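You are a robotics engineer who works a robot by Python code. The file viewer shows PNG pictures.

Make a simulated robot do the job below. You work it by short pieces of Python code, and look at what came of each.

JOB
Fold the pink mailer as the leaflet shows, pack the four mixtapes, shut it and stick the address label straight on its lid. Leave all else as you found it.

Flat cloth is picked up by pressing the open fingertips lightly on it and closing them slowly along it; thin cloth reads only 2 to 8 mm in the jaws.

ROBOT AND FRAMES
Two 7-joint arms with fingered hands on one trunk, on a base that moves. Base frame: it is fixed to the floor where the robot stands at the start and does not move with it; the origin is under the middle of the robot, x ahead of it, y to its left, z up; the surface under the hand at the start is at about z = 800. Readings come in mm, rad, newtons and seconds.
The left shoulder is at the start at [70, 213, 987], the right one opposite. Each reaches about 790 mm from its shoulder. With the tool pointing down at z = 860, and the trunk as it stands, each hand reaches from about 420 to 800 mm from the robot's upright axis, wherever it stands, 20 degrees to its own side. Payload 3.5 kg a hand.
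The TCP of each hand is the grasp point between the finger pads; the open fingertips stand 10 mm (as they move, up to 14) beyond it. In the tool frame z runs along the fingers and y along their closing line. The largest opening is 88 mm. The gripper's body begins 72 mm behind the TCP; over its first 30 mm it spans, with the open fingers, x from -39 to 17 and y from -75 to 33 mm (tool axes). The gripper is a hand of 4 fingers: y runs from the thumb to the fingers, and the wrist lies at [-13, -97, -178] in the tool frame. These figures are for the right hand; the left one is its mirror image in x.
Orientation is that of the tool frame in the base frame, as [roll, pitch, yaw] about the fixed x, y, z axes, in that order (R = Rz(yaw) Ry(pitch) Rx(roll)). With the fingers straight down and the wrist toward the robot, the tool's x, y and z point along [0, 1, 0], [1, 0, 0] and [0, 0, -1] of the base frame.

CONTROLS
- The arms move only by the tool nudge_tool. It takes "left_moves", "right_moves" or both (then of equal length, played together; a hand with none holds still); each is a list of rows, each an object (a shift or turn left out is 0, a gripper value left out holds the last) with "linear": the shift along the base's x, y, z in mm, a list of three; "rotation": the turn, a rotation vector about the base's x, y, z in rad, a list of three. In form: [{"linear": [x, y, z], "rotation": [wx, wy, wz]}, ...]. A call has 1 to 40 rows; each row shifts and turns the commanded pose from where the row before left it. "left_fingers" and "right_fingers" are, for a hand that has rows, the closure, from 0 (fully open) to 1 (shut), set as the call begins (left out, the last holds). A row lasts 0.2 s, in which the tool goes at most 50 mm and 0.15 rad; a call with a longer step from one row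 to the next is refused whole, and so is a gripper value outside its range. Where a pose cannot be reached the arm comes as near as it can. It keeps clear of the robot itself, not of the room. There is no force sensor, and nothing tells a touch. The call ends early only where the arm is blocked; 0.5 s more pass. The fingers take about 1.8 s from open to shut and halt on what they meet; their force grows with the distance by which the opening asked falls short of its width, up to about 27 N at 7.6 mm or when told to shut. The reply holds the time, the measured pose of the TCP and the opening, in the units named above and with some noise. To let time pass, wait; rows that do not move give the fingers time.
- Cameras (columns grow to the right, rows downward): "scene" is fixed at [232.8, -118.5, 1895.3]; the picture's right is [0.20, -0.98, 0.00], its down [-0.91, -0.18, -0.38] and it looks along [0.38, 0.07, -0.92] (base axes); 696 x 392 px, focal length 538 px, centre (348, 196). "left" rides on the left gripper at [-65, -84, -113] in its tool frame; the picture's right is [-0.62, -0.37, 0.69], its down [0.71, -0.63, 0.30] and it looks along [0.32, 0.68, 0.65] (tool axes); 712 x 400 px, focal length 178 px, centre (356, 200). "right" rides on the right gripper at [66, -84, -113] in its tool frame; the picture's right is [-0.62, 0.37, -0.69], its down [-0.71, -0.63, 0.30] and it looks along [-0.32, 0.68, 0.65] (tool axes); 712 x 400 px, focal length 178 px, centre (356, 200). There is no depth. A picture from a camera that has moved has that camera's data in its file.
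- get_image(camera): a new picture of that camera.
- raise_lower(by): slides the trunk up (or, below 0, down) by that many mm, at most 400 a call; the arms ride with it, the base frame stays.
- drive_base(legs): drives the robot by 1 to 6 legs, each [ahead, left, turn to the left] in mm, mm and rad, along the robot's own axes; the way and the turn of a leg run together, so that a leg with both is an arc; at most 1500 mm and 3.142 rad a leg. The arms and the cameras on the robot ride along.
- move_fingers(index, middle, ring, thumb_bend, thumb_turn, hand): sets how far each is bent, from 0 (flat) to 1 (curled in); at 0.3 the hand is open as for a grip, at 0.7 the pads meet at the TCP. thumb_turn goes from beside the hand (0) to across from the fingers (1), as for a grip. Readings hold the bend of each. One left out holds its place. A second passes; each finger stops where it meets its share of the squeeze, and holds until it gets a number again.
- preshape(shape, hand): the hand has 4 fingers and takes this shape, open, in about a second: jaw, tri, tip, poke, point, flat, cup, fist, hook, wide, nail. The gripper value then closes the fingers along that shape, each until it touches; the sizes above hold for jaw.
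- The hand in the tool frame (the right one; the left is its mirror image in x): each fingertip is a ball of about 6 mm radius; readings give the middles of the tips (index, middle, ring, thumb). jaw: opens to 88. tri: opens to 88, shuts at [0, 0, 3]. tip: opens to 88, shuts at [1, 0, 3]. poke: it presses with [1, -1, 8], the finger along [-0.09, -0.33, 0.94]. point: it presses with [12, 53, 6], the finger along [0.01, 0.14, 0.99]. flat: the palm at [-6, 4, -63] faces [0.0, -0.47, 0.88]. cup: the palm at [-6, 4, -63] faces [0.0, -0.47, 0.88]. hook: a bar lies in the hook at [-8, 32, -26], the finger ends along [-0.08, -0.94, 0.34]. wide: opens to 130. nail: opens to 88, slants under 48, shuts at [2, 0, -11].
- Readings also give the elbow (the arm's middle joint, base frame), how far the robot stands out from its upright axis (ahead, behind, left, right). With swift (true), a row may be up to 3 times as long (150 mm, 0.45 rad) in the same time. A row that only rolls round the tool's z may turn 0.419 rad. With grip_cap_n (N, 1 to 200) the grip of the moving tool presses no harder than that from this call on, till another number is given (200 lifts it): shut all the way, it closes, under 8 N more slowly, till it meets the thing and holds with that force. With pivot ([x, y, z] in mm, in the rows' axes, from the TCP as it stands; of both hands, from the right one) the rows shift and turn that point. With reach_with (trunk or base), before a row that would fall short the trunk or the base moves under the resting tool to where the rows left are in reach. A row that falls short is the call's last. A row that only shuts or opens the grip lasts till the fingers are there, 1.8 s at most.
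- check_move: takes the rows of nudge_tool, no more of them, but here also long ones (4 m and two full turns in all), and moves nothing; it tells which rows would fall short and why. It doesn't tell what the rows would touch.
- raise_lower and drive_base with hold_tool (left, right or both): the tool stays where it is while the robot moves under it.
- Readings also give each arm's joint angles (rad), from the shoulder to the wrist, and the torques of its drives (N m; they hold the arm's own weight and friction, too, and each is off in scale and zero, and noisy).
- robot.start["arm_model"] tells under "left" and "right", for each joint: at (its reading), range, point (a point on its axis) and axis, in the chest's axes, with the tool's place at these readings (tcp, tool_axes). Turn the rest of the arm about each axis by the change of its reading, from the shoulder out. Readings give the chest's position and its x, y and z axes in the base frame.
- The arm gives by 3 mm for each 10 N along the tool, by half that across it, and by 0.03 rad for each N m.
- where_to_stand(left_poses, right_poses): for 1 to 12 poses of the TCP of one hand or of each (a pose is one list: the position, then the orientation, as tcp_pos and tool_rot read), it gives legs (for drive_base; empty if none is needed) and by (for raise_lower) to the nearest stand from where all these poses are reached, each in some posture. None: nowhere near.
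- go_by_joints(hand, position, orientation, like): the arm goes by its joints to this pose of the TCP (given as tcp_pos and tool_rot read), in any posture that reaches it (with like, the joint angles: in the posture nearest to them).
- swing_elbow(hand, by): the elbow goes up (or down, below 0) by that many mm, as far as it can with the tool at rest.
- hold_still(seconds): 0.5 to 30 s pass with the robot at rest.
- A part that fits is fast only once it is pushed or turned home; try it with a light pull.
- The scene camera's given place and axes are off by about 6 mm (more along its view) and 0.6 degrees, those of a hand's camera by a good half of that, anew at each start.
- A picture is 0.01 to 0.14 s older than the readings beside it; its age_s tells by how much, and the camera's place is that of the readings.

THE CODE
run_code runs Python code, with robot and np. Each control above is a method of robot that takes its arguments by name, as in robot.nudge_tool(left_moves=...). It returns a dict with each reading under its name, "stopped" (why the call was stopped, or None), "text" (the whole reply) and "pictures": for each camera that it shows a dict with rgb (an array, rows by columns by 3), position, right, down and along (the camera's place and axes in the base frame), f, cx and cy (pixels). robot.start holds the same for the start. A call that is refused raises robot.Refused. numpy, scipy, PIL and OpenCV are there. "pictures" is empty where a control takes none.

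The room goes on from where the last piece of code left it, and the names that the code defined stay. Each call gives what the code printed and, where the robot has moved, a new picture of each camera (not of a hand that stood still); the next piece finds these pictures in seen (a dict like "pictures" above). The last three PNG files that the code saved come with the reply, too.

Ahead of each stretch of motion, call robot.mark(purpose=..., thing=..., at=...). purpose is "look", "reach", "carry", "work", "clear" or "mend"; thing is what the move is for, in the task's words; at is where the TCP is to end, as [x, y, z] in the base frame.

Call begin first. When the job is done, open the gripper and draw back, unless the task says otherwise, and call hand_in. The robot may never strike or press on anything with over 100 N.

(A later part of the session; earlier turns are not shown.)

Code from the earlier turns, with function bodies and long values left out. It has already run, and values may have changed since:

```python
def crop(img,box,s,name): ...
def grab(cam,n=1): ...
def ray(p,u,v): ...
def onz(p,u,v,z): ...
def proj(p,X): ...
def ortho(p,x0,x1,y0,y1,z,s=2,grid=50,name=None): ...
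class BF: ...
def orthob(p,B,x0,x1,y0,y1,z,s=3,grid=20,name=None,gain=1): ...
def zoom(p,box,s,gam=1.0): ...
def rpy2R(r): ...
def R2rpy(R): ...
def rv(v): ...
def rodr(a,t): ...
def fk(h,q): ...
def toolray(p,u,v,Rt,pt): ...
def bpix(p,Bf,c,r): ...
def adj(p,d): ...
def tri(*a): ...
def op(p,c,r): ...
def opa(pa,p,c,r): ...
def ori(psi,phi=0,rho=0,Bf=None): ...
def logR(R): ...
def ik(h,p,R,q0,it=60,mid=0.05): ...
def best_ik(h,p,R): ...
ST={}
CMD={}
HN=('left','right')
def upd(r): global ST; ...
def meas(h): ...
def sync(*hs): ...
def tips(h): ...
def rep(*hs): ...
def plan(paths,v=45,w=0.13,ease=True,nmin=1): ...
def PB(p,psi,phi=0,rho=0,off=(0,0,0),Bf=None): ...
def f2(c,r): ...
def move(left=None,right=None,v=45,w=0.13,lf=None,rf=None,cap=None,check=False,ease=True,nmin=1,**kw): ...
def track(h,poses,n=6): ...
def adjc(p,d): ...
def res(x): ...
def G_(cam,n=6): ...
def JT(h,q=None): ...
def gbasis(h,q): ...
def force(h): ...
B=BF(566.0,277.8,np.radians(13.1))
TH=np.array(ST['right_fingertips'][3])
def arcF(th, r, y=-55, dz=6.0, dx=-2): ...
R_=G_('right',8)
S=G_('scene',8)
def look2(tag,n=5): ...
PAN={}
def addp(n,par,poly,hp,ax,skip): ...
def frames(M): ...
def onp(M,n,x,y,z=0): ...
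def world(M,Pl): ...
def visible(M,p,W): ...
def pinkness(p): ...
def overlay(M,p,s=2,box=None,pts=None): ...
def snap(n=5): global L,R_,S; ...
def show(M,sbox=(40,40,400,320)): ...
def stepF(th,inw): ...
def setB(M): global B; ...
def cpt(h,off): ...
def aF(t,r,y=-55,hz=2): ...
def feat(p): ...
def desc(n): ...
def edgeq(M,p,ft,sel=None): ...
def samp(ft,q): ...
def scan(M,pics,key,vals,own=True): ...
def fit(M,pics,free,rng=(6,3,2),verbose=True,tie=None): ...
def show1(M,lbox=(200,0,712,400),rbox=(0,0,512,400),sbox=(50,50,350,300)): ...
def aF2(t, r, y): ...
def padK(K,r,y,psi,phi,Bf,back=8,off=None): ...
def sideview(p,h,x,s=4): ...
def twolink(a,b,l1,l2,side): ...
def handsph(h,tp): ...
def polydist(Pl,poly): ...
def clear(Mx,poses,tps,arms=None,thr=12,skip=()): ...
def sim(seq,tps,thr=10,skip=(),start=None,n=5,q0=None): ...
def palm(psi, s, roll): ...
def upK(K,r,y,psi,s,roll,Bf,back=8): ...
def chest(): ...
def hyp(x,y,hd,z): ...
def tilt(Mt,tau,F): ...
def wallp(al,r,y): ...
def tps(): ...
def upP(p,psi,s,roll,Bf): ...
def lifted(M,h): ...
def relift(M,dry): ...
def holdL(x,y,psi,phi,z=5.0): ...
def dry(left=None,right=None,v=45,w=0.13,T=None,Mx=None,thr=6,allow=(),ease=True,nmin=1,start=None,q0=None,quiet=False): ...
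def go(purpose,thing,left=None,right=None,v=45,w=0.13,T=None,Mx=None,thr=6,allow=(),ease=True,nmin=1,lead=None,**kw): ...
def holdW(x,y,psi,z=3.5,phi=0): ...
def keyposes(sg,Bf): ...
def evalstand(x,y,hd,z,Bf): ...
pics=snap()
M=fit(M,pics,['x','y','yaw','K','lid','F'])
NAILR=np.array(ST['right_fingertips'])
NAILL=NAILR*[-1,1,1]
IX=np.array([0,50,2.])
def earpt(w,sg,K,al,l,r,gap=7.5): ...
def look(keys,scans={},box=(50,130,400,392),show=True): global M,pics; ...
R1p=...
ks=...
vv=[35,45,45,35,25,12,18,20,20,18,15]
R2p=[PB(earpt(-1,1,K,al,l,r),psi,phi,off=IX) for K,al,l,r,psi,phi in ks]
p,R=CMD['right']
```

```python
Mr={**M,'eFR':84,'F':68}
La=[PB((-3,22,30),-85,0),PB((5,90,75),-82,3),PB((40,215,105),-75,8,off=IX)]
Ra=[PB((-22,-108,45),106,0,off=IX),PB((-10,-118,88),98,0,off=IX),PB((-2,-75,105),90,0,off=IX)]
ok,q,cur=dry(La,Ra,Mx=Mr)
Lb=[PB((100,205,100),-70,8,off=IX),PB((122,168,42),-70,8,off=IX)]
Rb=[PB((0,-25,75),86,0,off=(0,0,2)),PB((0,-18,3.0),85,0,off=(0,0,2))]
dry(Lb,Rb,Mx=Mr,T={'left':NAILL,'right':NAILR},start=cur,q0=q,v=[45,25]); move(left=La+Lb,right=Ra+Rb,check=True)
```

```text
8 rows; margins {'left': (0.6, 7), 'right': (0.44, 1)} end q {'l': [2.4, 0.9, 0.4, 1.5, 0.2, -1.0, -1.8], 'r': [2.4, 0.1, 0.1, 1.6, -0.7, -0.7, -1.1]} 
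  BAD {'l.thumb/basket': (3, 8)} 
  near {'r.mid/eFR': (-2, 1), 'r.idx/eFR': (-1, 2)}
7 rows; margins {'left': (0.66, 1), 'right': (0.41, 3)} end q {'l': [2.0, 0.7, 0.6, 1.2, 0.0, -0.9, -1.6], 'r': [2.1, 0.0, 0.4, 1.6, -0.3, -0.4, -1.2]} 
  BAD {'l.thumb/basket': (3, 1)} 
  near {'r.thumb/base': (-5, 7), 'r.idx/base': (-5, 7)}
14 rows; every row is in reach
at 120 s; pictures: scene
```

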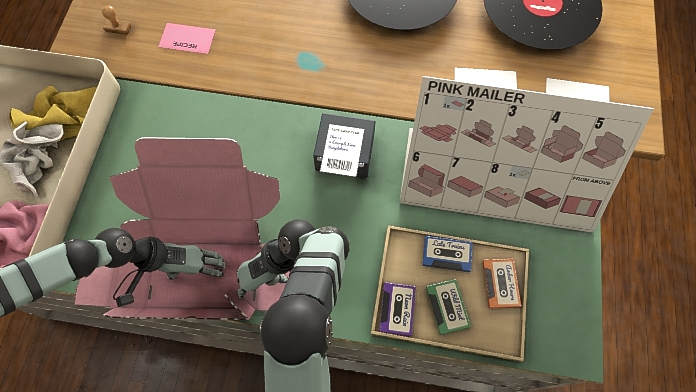

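```python
La=[PB((-3,22,30),-85,0),PB((0,80,70),-80,3),PB((40,175,90),-70,6,off=IX)]
go('reach','pink mailer, back left ear',La,Ra,Mx=Mr,lead='left')
upd(robot.preshape(shape='nail',hand='left'))
look(['x','y','yaw','K','lid','F','eKR','eFR'],{'eFR':(50,150,2.)},show=False)
Lb=[PB((96,195,78),-66,7,off=IX),PB((120,168,42),-68,8,off=IX)]
Rb=[PB((0,-25,70),86,0,off=(0,0,2)),PB((0,-18,2.5),85,0,off=(0,0,2))]
go('reach','pink mailer, back left ear',Lb,Rb,v=[45,22],lead='left')
look(['x','y','yaw','K','lid','F','eKR','eFR']); rep(); print(force('right'))
```

```text
7 rows; margins {'left': (0.6, 7), 'right': (0.44, 1)} end q {'l': [2.4, 0.9, 0.4, 1.6, 0.2, -0.8, -1.7], 'r': [2.4, 0.1, 0.1, 1.6, -0.7, -0.7, -1.1]} 
  BAD {} 
  near {'r.mid/eFR': (-2, 1), 'r.idx/eFR': (0, 2)}
7 rows; every row is in reach
fit {'x': '451.9±0.1', 'y': '224.4±0.1', 'yaw': '9.9±0.0', 'K': '61.6±0.3', 'lid': '0.5±0.5', 'F': '64.6±0.2', 'eKR': '75.6±0.4', 'eFR': '78.0±0.5'} n [279, 290, 257] med 0.47
7 rows; margins {'left': (0.64, 1), 'right': (0.32, 3)} end q {'l': [2.0, 0.7, 0.6, 1.2, -0.0, -0.9, -1.6], 'r': [2.2, -0.0, 0.3, 1.6, -0.4, -0.4, -1.1]} 
  BAD {} 
  near {'r.idx/base': (-7, 7), 'r.thumb/base': (-6, 7)}
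7 rows; every row is in reach
fit {'x': '452.1±0.1', 'y': '225.9±0.1', 'yaw': '10.0±0.0', 'K': '61.3±0.3', 'lid': '1.0±0.4', 'F': '66.0±0.2', 'eKR': '421.9±4.1', 'eFR': '66.5±1.6'} n [229, 180, 159] med 0.46
left tcp [103.5 214.7  44. ] err [2.4 2.  7. ] rot [-0.005 -0.003  0.008] gap 82.4 bend [0.3, 0.93, 0.95, 0.35, 0.98]
   tips [[121.3, 170.2, 49.1], [107.0, 225.3, 81.7], [118.2, 234.8, 89.5], [84.9, 260.0, 36.2]] 
   tool [[-0.5, 48.2, 1.9], [7.3, -2.9, -38.5], [21.3, -6.2, -46.9], [0.1, -49.6, 0.6]] 
   q [1.99, 0.675, 0.571, 1.173, -0.01, -0.859, -1.564] tq [12.98, -5.46, 3.16, -2.66, -0.85, 0.03, 0.07]
right tcp [  4.7 -17.    8.8] err [5.2 2.4 4.3] rot [ 0.    -0.003  0.005] gap 82.2 bend [0.3, 0.93, 0.95, 0.34, 0.97]
   tips [[8.0, 31.7, 6.8], [13.1, -20.2, 49.1], [25.6, -25.2, 56.2], [0.7, -67.0, 8.7]] 
   tool [[0.8, 48.8, 2.0], [-8.7, -2.5, -40.3], [-21.6, -6.4, -47.3], [-0.1, -50.2, 0.1]] 
   q [2.182, -0.188, 0.068, 1.52, -0.712, -0.332, -0.93] tq [9.09, 1.05, -1.31, -1.33, 0.99, -0.28, -0.18]
(array([-1.1,  1. , 12.2]), array([-5.02, -1.19, -1.81,  2.09,  1.69, -0.58, -0.22]))
at 130 s; pictures: scene, right, left, s.png, h.png
```

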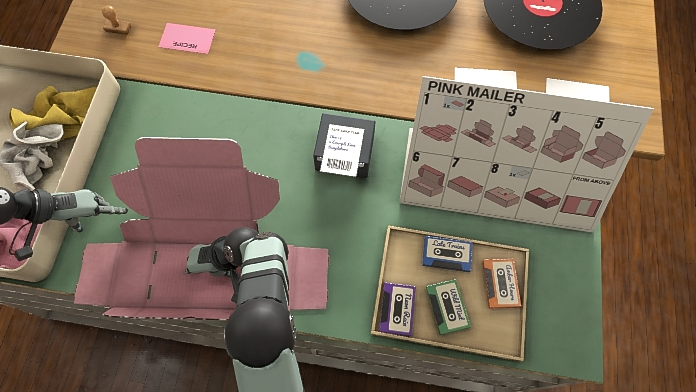

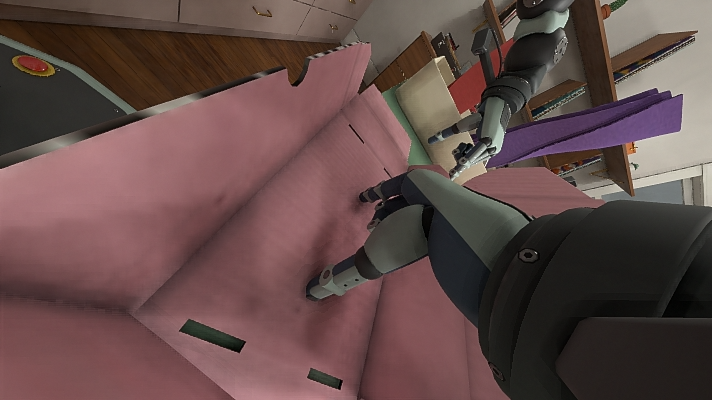

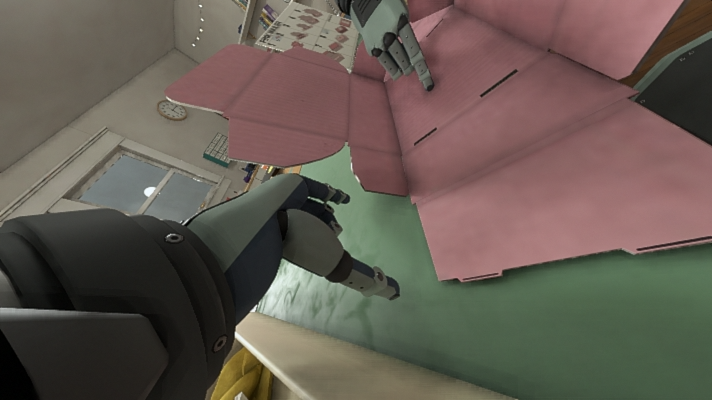

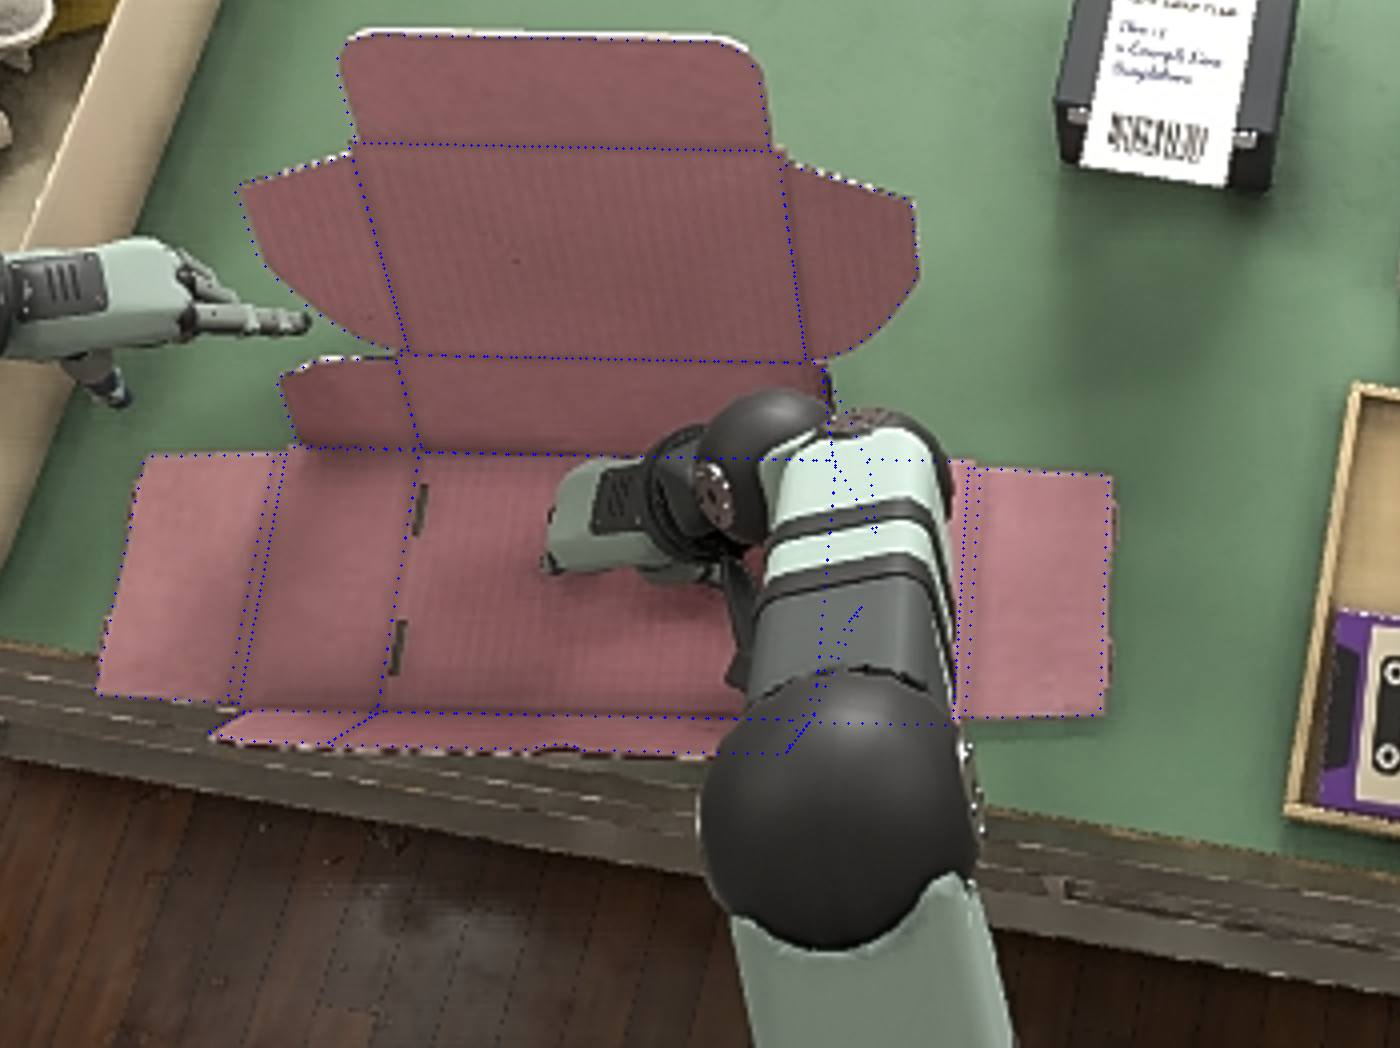

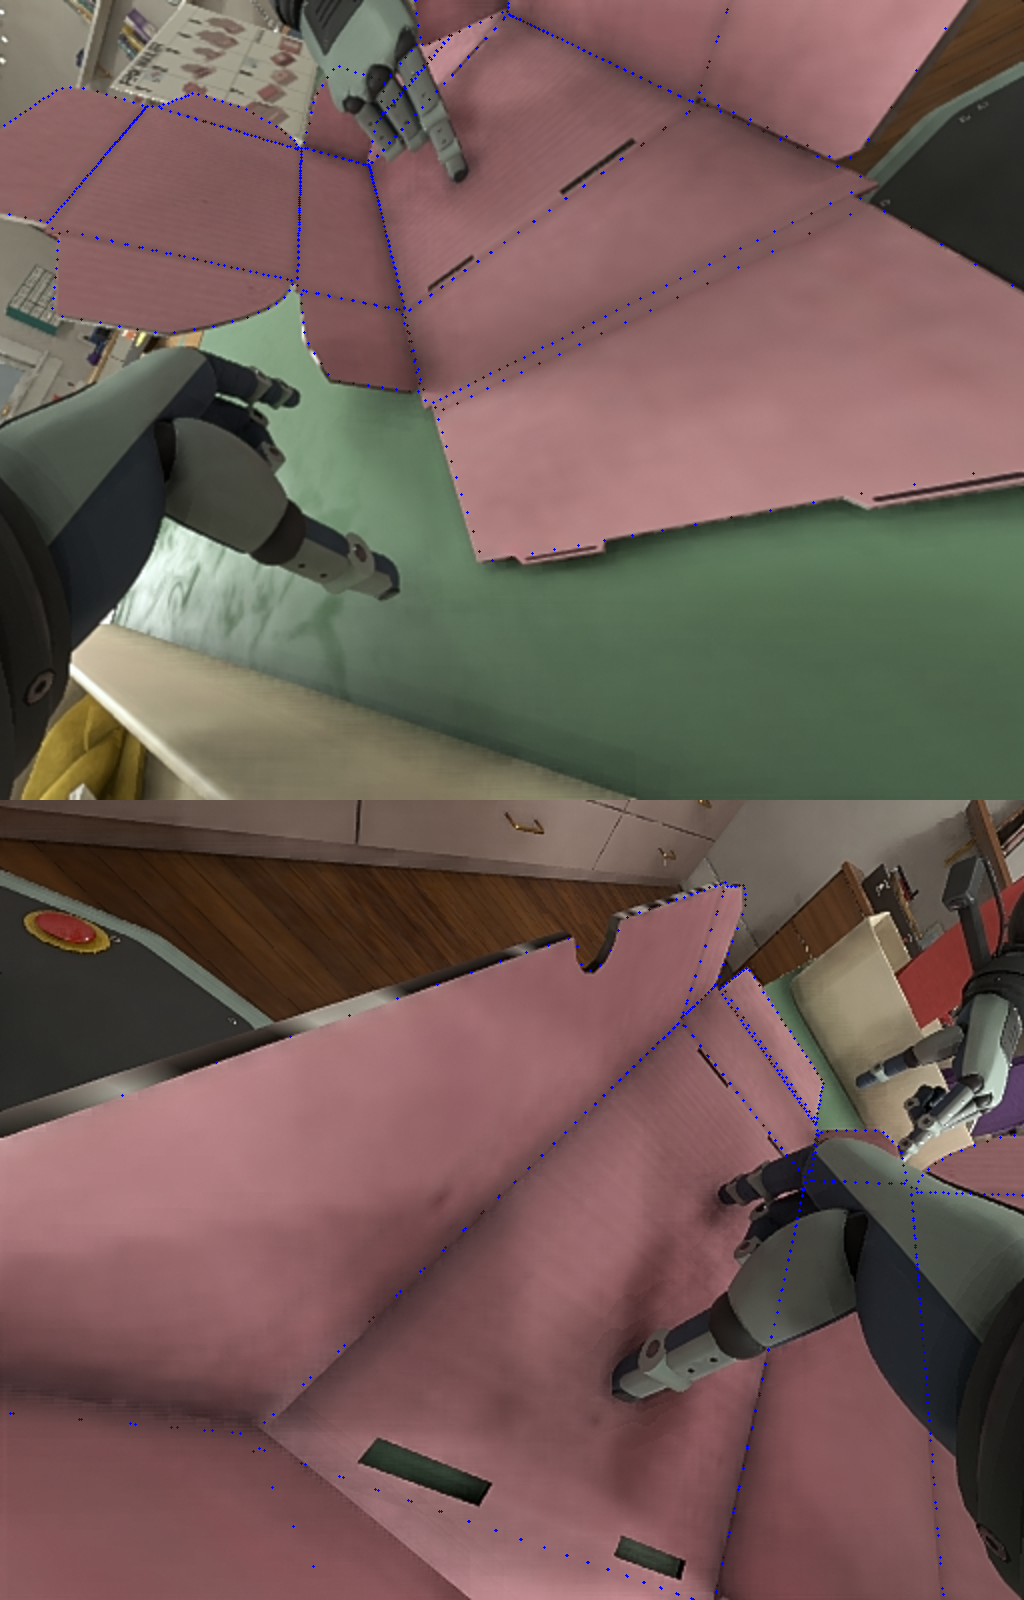

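```python
M['eKR']=76; M['eFR']=78
print(force('left'),{k:ST[k] for k in ST if 'elbow' in k or 'chest p' in k}); print(meas('left')[0],CMD['left'][0])
print(clear(M,CMD,tps(),{h:fk(h,ST[h+'_joint angles'])[2]@chest()[1].T+chest()[0] for h in HN},60,skip=list(PAN)))
a=zoom(R_,(380,0,620,200),4); a.save('a.png'); zoom(S,(0,130,200,330),5).save('b.png')
```

```text
(array([-1.9,  3.2,  3.7]), array([-1.38, -2.42, -0.51,  0.18, -0.05,  0.07,  0.02])) {'left_elbow': [194.9, 535.5, 1128.5], 'right_elbow': [311.8, 6.1, 1191.2], 'chest position': [-29.8, 103.6, 1050.3]}
[516.8 455.3 844. ] [514.77879143 452.8765068  837.02188109]
{'r.idx/table': -3, 'r.thumb/table': -2, 'r.mid/table': 21, 'l.thumb/table': 23, 'r.rng/table': 23, 'l.flange/basket': 33, 'l.palm/basket': 34, 'l.thumb/basket': 35, 'l.idx/table': 36, 'l.cam/basket': 45, 'l.rng/table': 58, 'l.mid/table': 58, 'l.rng/basket': 59}
at 130 s; pictures: a.png, b.png
```

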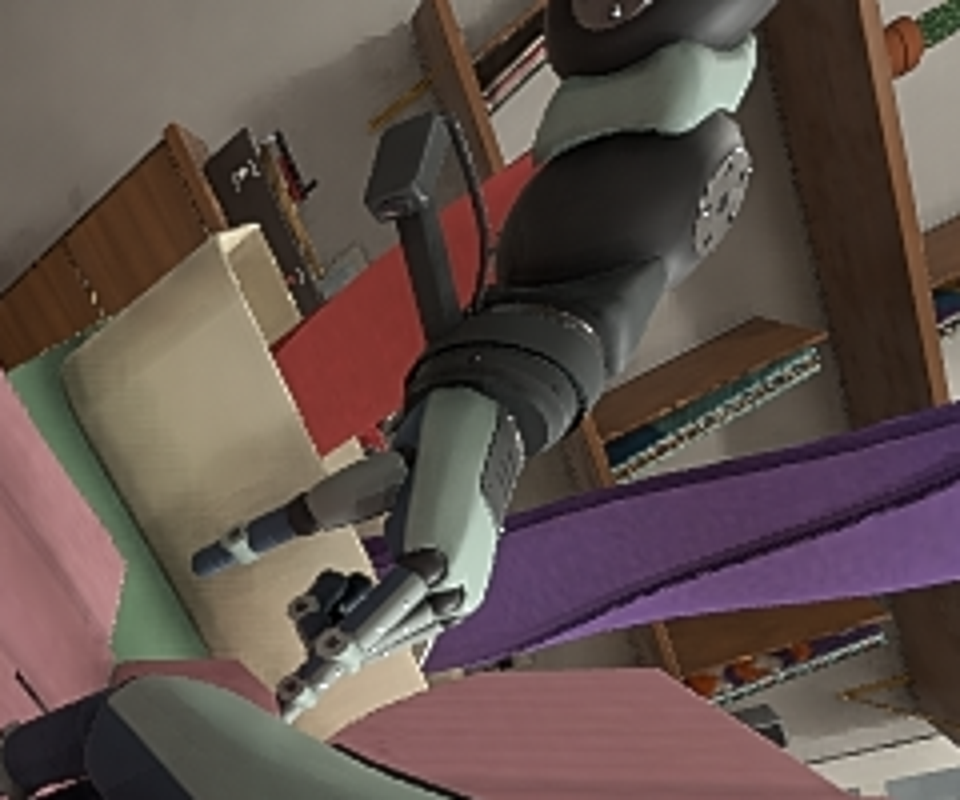

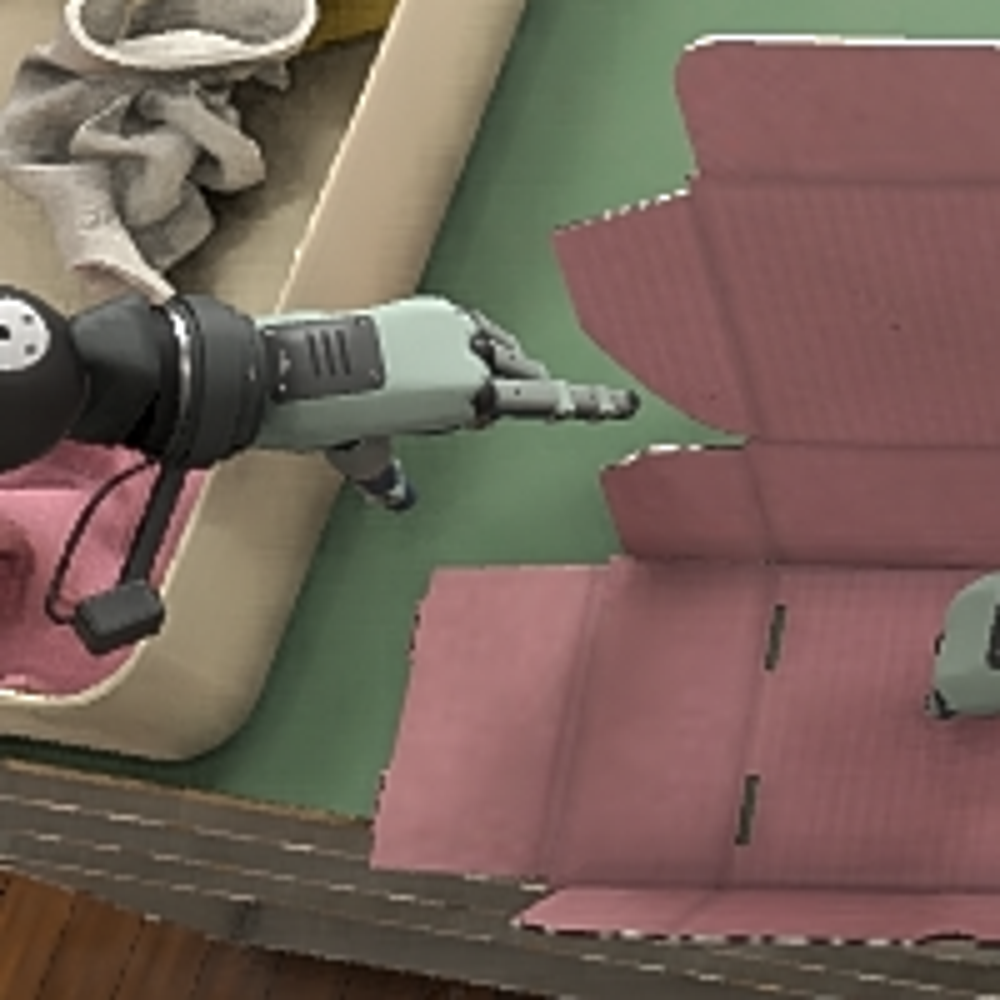

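```python
sync('left')
ksK=[(70,0,52,30,70,9),(86,0,52,28,70,7),(87,28,51,26,68,5),(80,58,50,20,64,3),(72,90,49,14,60,2),(66,115,48,11,56,0),(63,135,47,10,52,0)]
Lp=[PB(earpt(1,-1,K,al,l,r),-psi,phi,off=IX) for K,al,l,r,psi,phi in ksK]
go('work','pink mailer, back left ear',Lp,None,v=[22,12,18,20,20,18,15])
M['eKL']=130
look(['x','y','yaw','K','lid','F','eKL'],{'K':(40,100,1.),'eKL':(0,160,2.)}); rep(); print(force('left'),force('right'))
```

```text
11 rows; margins {'left': (0.63, 11)} end q {'l': [2.2, 0.7, 0.6, 1.9, 0.3, -0.2, -1.3]} 
  BAD {} 
  near {'l.idx/eKL': (-7, 2)}
11 rows; every row is in reach
fit {'x': '452.0±0.1', 'y': '225.2±0.1', 'yaw': '9.8±0.0', 'K': '68.7±0.3', 'lid': '1.2±0.4', 'F': '65.7±0.1', 'eKL': '120.0±0.4'} n [260, 235, 159] med 0.45
left tcp [  8.5 120.5  27.4] err [ 0.7 -0.5 -2. ] rot [-0.003  0.004 -0.002] gap 73.5 bend [0.38, 0.93, 0.95, 0.35, 0.98]
   tips [[33.5, 88.1, 24.6], [12.7, 127.4, 65.9], [21.7, 138.6, 74.2], [-21.9, 159.6, 26.8]] 
   tool [[-0.3, 40.9, 2.8], [7.3, -2.9, -38.5], [21.3, -6.2, -46.9], [0.1, -49.6, 0.6]] 
   q [2.26, 0.656, 0.534, 1.89, 0.23, -0.182, -1.248] tq [10.67, -4.08, 3.14, -2.07, -0.91, 0.18, 0.01]
right tcp [  3.6 -16.7   8.7] err [3.8 2.1 4.2] rot [-0.001 -0.003  0.005] gap 73.6 bend [0.32, 0.93, 0.95, 0.38, 0.97]
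   tips [[6.7, 32.0, 6.7], [12.0, -19.9, 49.0], [24.5, -24.8, 56.1], [-0.2, -66.8, 7.7]] 
   tool [[0.8, 48.8, 2.0], [-8.7, -2.5, -40.3], [-21.6, -6.4, -47.3], [-0.2, -50.2, 1.0]] 
   q [2.182, -0.188, 0.068, 1.517, -0.712, -0.335, -0.929] tq [8.15, 0.91, -0.98, -0.99, 0.9, -0.31, -0.23]
(array([-1.6,  1.7,  3.6]), array([-1.06, -0.72, -0.79,  0.05, -0.07,  0.05, -0.03])) (array([-0.7,  0.1, 13.8]), array([-5.97, -1.33, -1.48,  2.44,  1.59, -0.61, -0.27]))
at 134 s; pictures: scene, right, left, s.png, h.png
```

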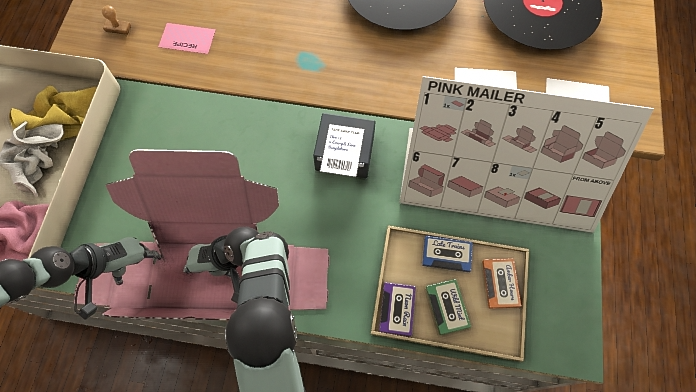

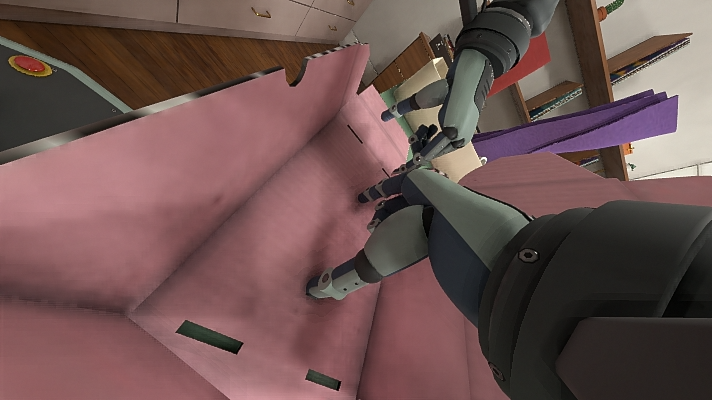

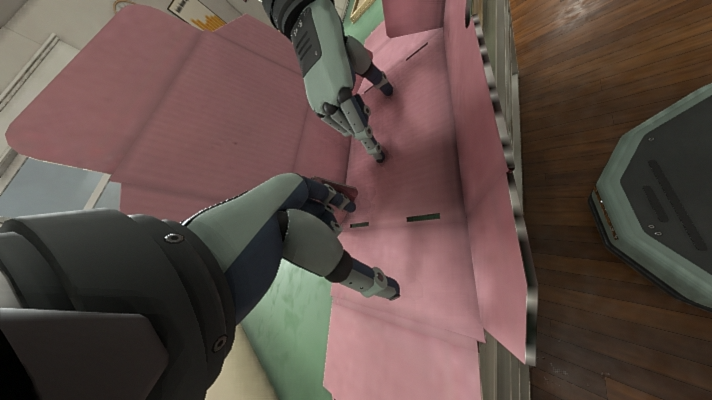

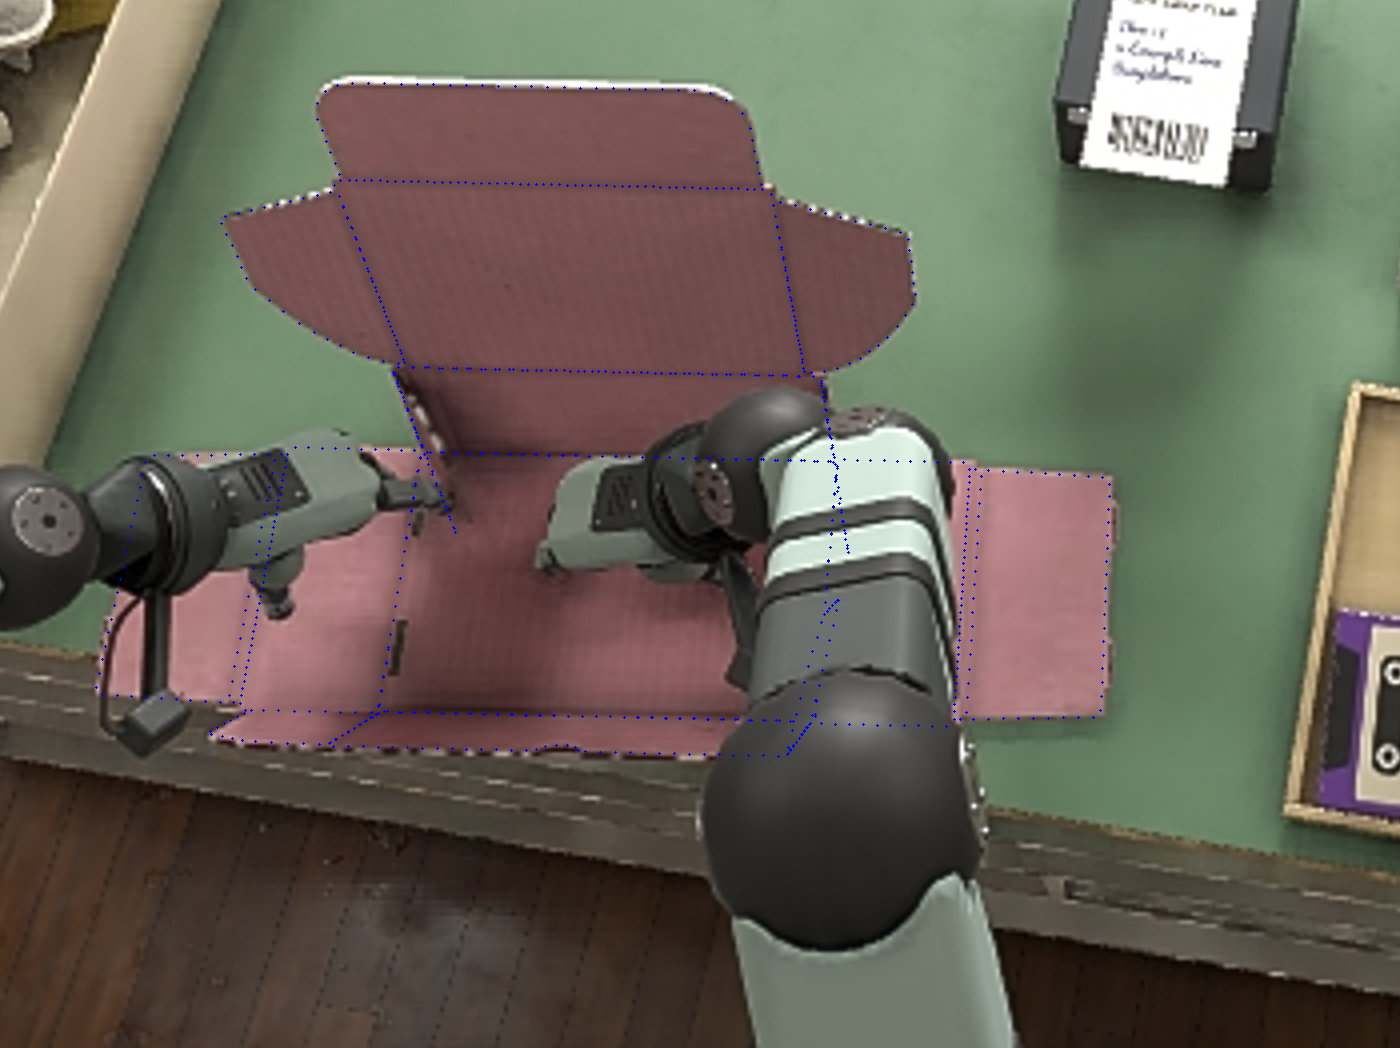

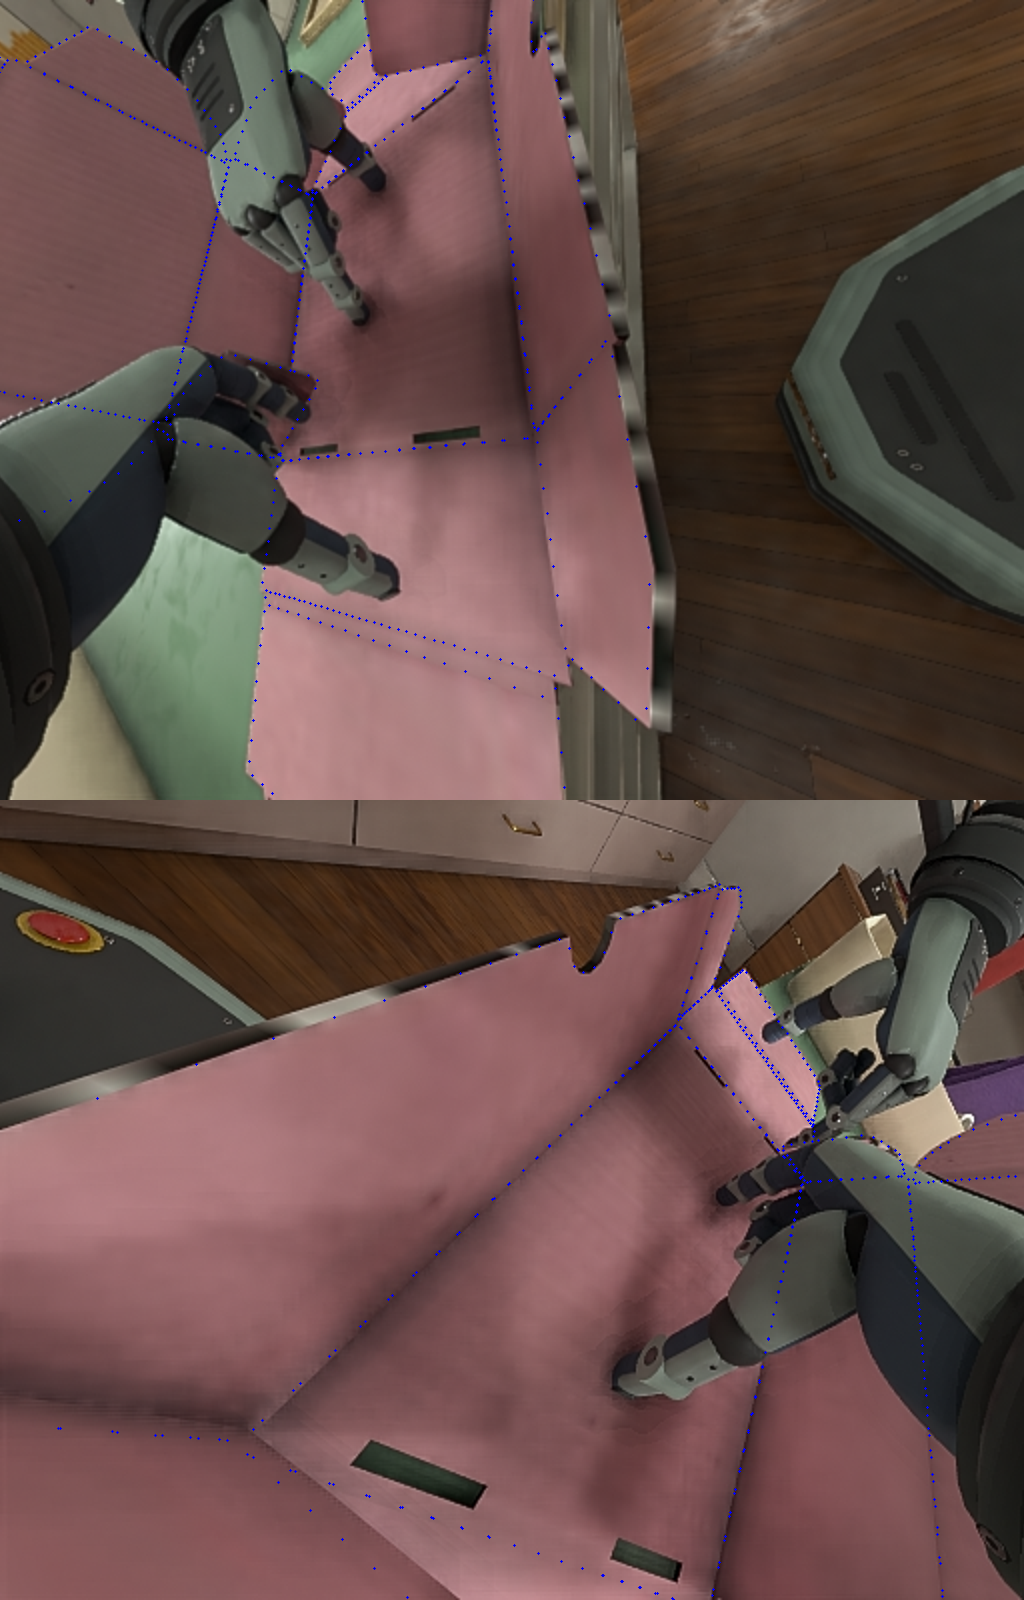

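```python
p,R=CMD['left']
go('work','pink mailer, back left ear',[(p+B.R@[7,-10,0],R)],None,v=8)
look(['x','y','yaw','K','lid','F','eKL'],{'eKL':(100,160,2.)},show=False)
M['eKL']=78
L1p=[PB((18,118,50),-58,0,off=IX),PB((-30,165,90),-68,3,off=IX),PB((-94,178,86),-76,6,off=IX),PB((-114,165,42),-80,8,off=IX)]
ksF=[(70,0,52,30,80,8),(86,0,52,28,82,7),(87,28,51,26,86,5),(81,58,50,20,92,3),(74,90,49,14,100,2),(69,115,48,11,106,0),(66,133,47,10,110,0)]
L2p=[PB(earpt(-1,-1,K,al,l,r),-psi,phi,off=IX) for K,al,l,r,psi,phi in ksF]; L2p.append((L2p[-1][0]+B.R@[-10,-7,0],L2p[-1][1]))
go('reach','pink mailer, front left ear',L1p,None,v=[35,45,45,35])
go('work','pink mailer, front left ear',L2p,None,v=[25,12,18,20,20,18,15,10])
M['eFL']=130
look(['x','y','yaw','K','lid','F','eKL','eFL'],{'F':(40,100,1.),'eFL':(0,160,2.),'eKL':(40,100,2.)}); rep(); print(force('left'),force('right'))
```

```text
2 rows; margins {'left': (0.64, 1)} end q {'l': [2.2, 0.6, 0.6, 1.9, 0.3, -0.2, -1.2]} 
  BAD {} 
  near {'l.idx/eKL': (-8, 1), 'l.mid/eKL': (0, 2)}
2 rows; every row is in reach
fit {'x': '451.7±0.1', 'y': '225.2±0.2', 'yaw': '9.8±0.0', 'K': '63.7±0.5', 'lid': '6.7±0.8', 'F': '66.3±0.2', 'eKL': '140.6±0.8'} n [187, 136, 149] med 0.48
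7 rows; margins {'left': (0.19, 5)} end q {'l': [2.6, 1.3, 0.4, 2.1, 0.6, -0.6, -2.1]} 
  BAD {} 
  near {'l.rng/eKL': (-6, 1), 'l.idx/eKL': (-2, 2), 'l.mid/eKL': (-1, 1)}
7 rows; every row is in reach
12 rows; margins {'left': (0.37, 1)} end q {'l': [2.2, 0.5, 0.4, 1.6, 0.0, -0.9, -2.0]} 
  BAD {} 
  near {'l.idx/eFL': (-7, 2)}
12 rows; every row is in reach
fit {'x': '450.7±0.1', 'y': '224.7±0.1', 'yaw': '10.0±0.0', 'K': '62.7±0.4', 'lid': '4.5±0.7', 'F': '64.3±0.2', 'eKL': '77.3±0.3', 'eFL': '149.2±0.3'} n [194, 162, 125] med 0.56
left tcp [-27.6 121.2  26.3] err [ 0.4 -1.5 -1.9] rot [-0.002 -0.     0.002] gap 82.6 bend [0.28, 0.93, 0.95, 0.35, 0.98]
   tips [[-45.4, 72.5, 24.4], [-19.7, 121.5, 64.8], [-5.5, 119.8, 73.2], [-10.4, 167.8, 25.6]] 
   tool [[0.0, 51.9, 2.0], [7.3, -2.9, -38.5], [21.3, -6.2, -46.9], [0.1, -49.6, 0.6]] 
   q [2.189, 0.497, 0.461, 1.623, 0.103, -0.92, -2.026] tq [12.16, -3.11, 2.85, -2.11, -0.65, -0.37, 0.06]
right tcp [  6.5 -15.9  10. ] err [5.4 2.5 5.5] rot [ 0.008 -0.005  0.003] gap 72.3 bend [0.34, 0.93, 0.95, 0.38, 0.98]
   tips [[10.7, 30.0, 7.6], [14.8, -19.5, 50.3], [27.3, -24.5, 57.3], [2.0, -64.0, 10.5]] 
   tool [[-0.3, 46.1, 2.8], [-8.7, -2.5, -40.3], [-21.6, -6.4, -47.3], [0.4, -48.3, -0.9]] 
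   q [2.18, -0.185, 0.07, 1.517, -0.717, -0.33, -0.932] tq [8.07, 0.31, -1.78, -0.61, 1.44, -0.77, -0.1]
(array([0.6, 1.3, 1.8]), array([-0.88, -0.67, -0.36,  0.33, -0.11, -0.08,  0.02])) (array([-0.1,  2.3, 14.6]), array([-6.06, -1.91, -2.31,  2.82,  2.15, -1.07, -0.14]))
at 145 s; pictures: scene, left, s.png, h.png
```

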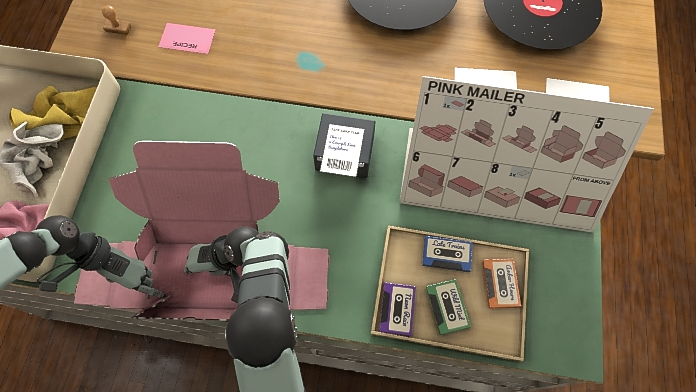

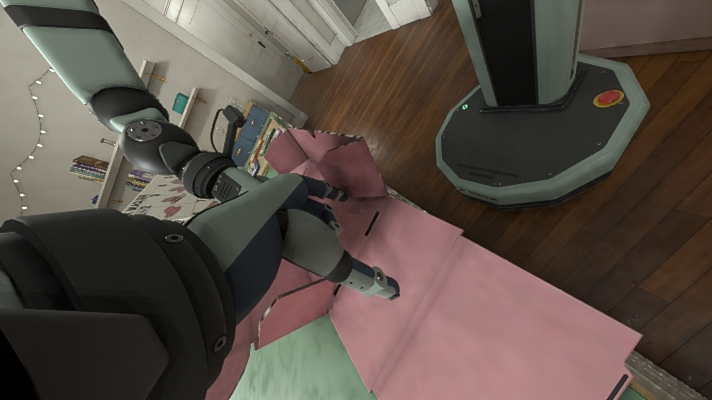

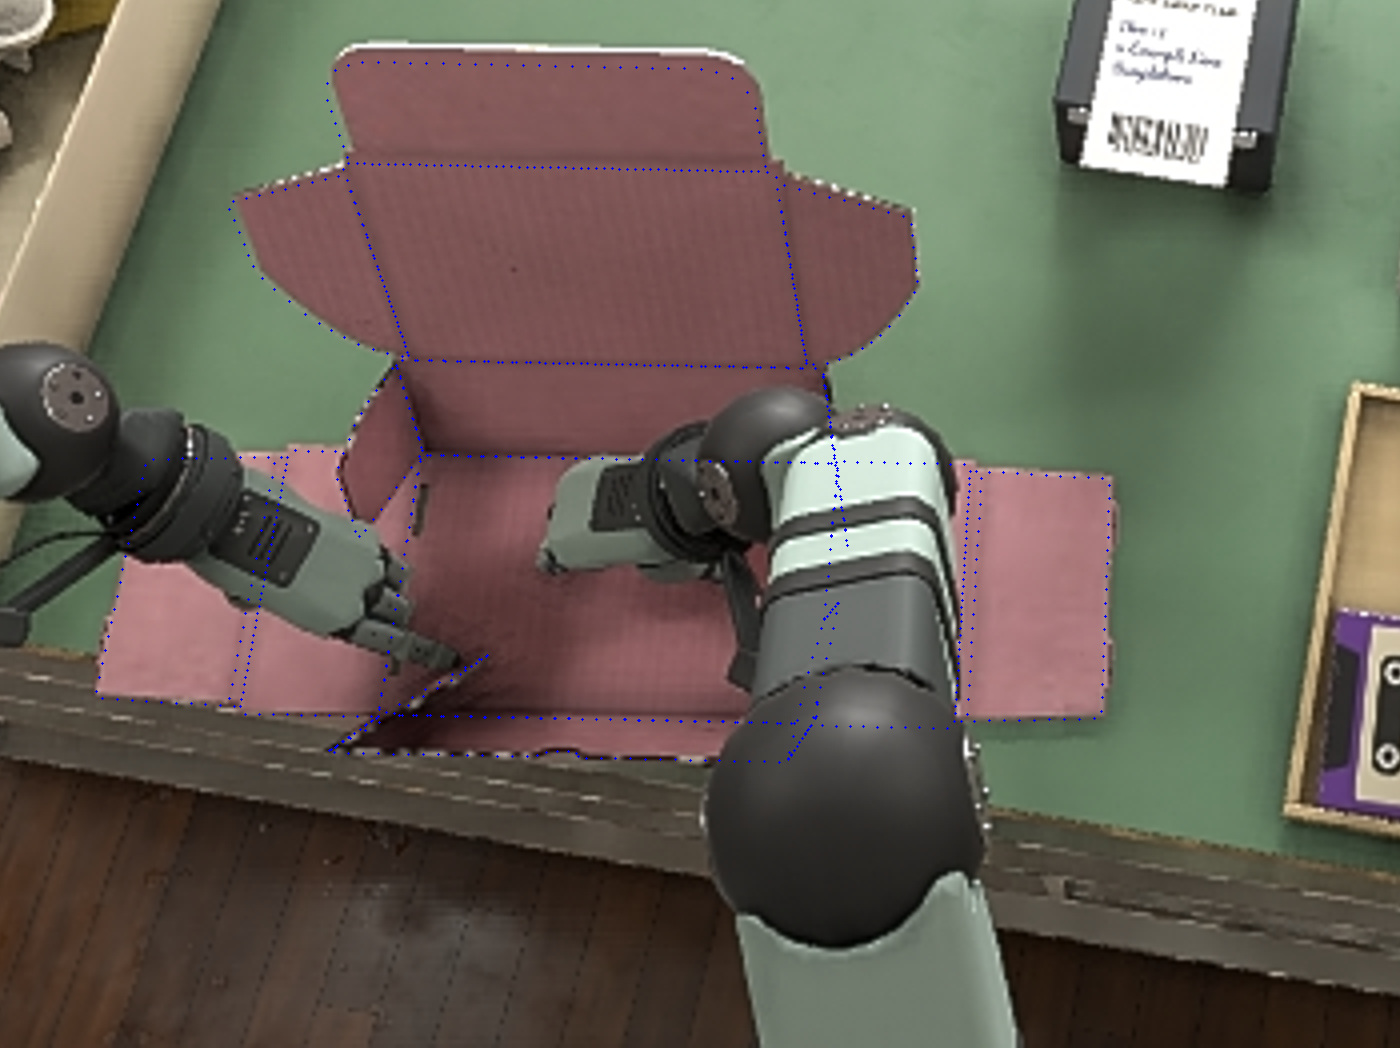

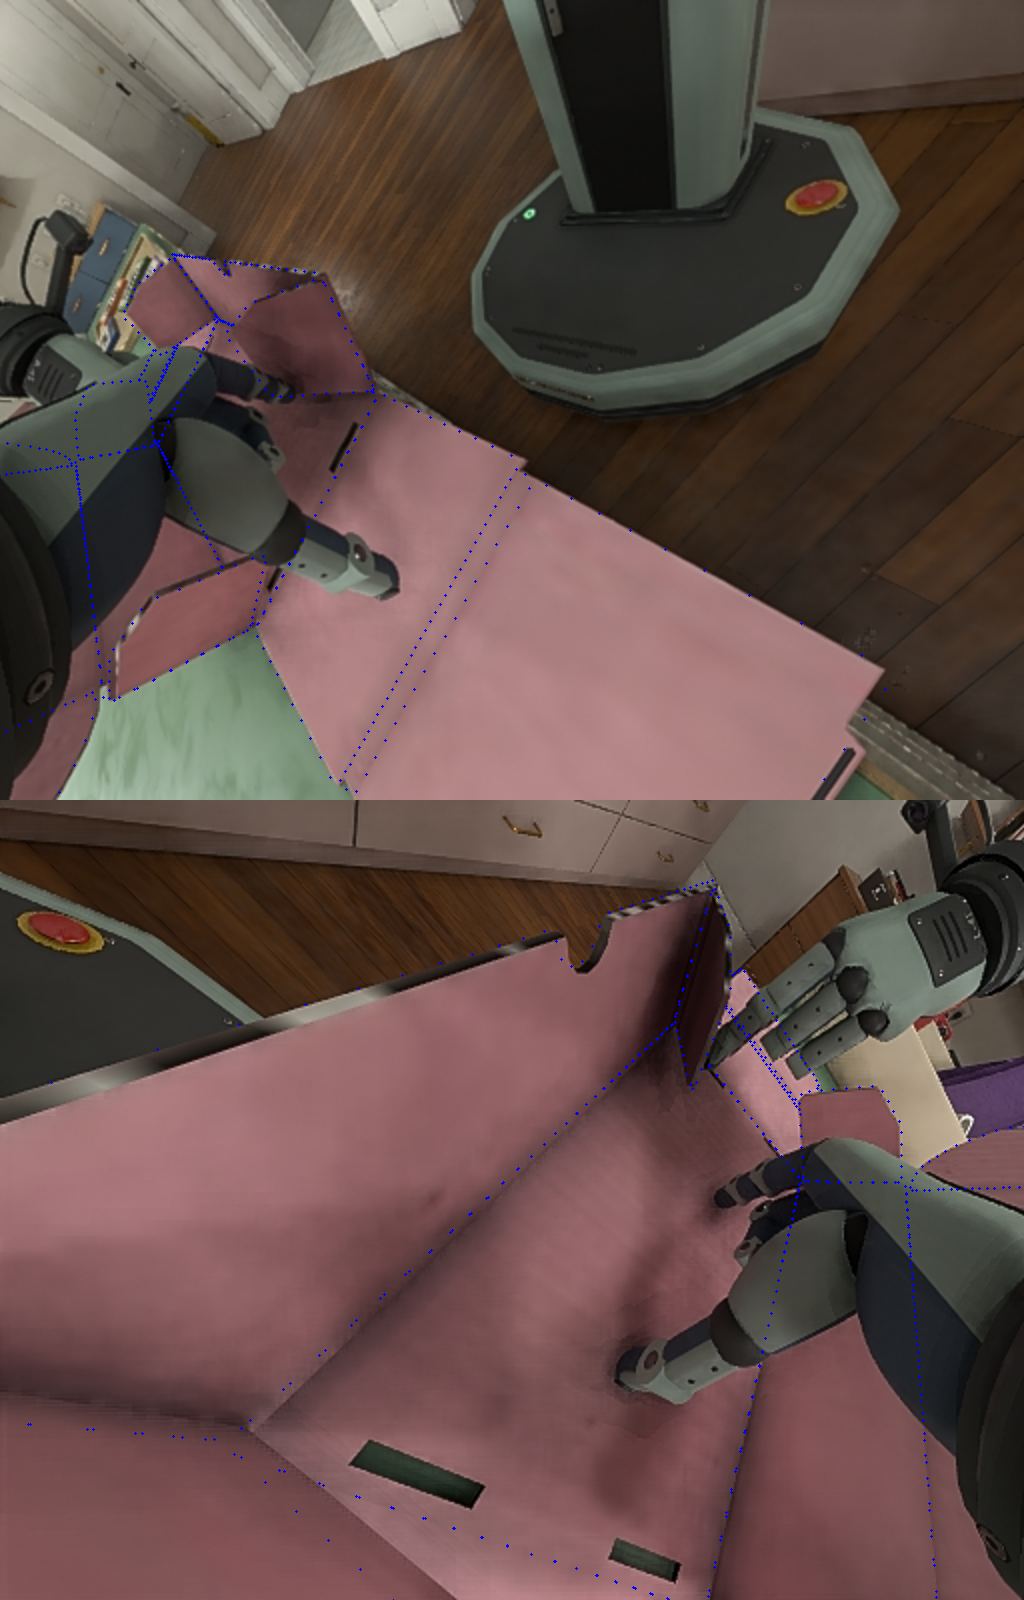

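```python
M['lid']=0; M['K']=62
Mr={**M,'eFL':84}
NL65=np.array([[-1.5,22,-11],NAILL[1],NAILL[2],TH*[-1,1,1]]); NR65=NL65*[-1,1,1]; THl=TH*[-1,1,1]
for x in (-25,-15,-5,0,5,10):
    p=PB((x,-35,4),20,-3,off=IX)
    o=[]
    for F_ in range(60,96):
        c_=clear({**Mr,'F':F_},{'right':p},{'right':NAILR},thr=30,skip=('base','table'))
        if c_.get('r.thumb/F',30)>=0 and c_.get('r.palm/F',30)>=0: o.append(F_)
    print(x,o[:1],o[-1:],clear({**Mr,'F':88},{'right':p},{'right':NAILR},thr=10,skip=('base','table')))
La=[PB((-22,108,45),-106,0,off=IX),PB((-12,122,88),-98,0,off=IX),PB((-4,250,75),-86,5,off=THl),PB((0,266,22),-80,7,off=THl)]
Ra=[PB((4,25,35),82,0,off=IX),PB((-5,0,85),58,-2,off=IX),PB((-24,-35,78),24,-3,off=IX),PB((-24,-35,12),20,-3,off=IX)]
dry(La,Ra,Mx=Mr,T={'left':NL65,'right':NAILR}); dry(La,None,Mx=Mr); move(left=La,right=Ra,check=True)
```

```text
-25 [78] [95] {'r.mid/F': -5, 'r.rng/F': -4, 'r.palm/F': 6}
-15 [87] [95] {'r.thumb/F': 1, 'r.mid/F': 5, 'r.rng/F': 6}
-5 [95] [95] {'r.thumb/F': -8}
0 [] [] {'r.thumb/F': -10}
5 [] [] {'r.thumb/F': -10}
10 [] [] {'r.thumb/F': -9}
12 rows; margins {'left': (0.61, 7), 'right': (0.27, 1)} end q {'l': [2.2, 0.8, 0.3, 1.5, -0.1, -0.9, -1.8], 'r': [2.3, 0.1, 0.8, 2.2, 0.7, 0.3, 0.0]} 
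  BAD {} 
  near {'r.thumb/F': (-8, 12), 'l.idx/eFL': (-5, 1), 'l.mid/eFL': (2, 1), 'l.flange/basket': (9, 12), 'l.palm/basket': (11, 12)}
6 rows; margins {'left': (0.62, 3)} end q {'l': [2.2, 0.8, 0.3, 1.5, 0.0, -0.9, -1.9]} 
  BAD {} 
  near {'l.mid/eFL': (1, 1), 'l.idx/eFL': (2, 1), 'l.flange/basket': (9, 6), 'l.palm/basket': (11, 6)}
12 rows; every row is in reach
at 147 s; pictures: scene, left
```

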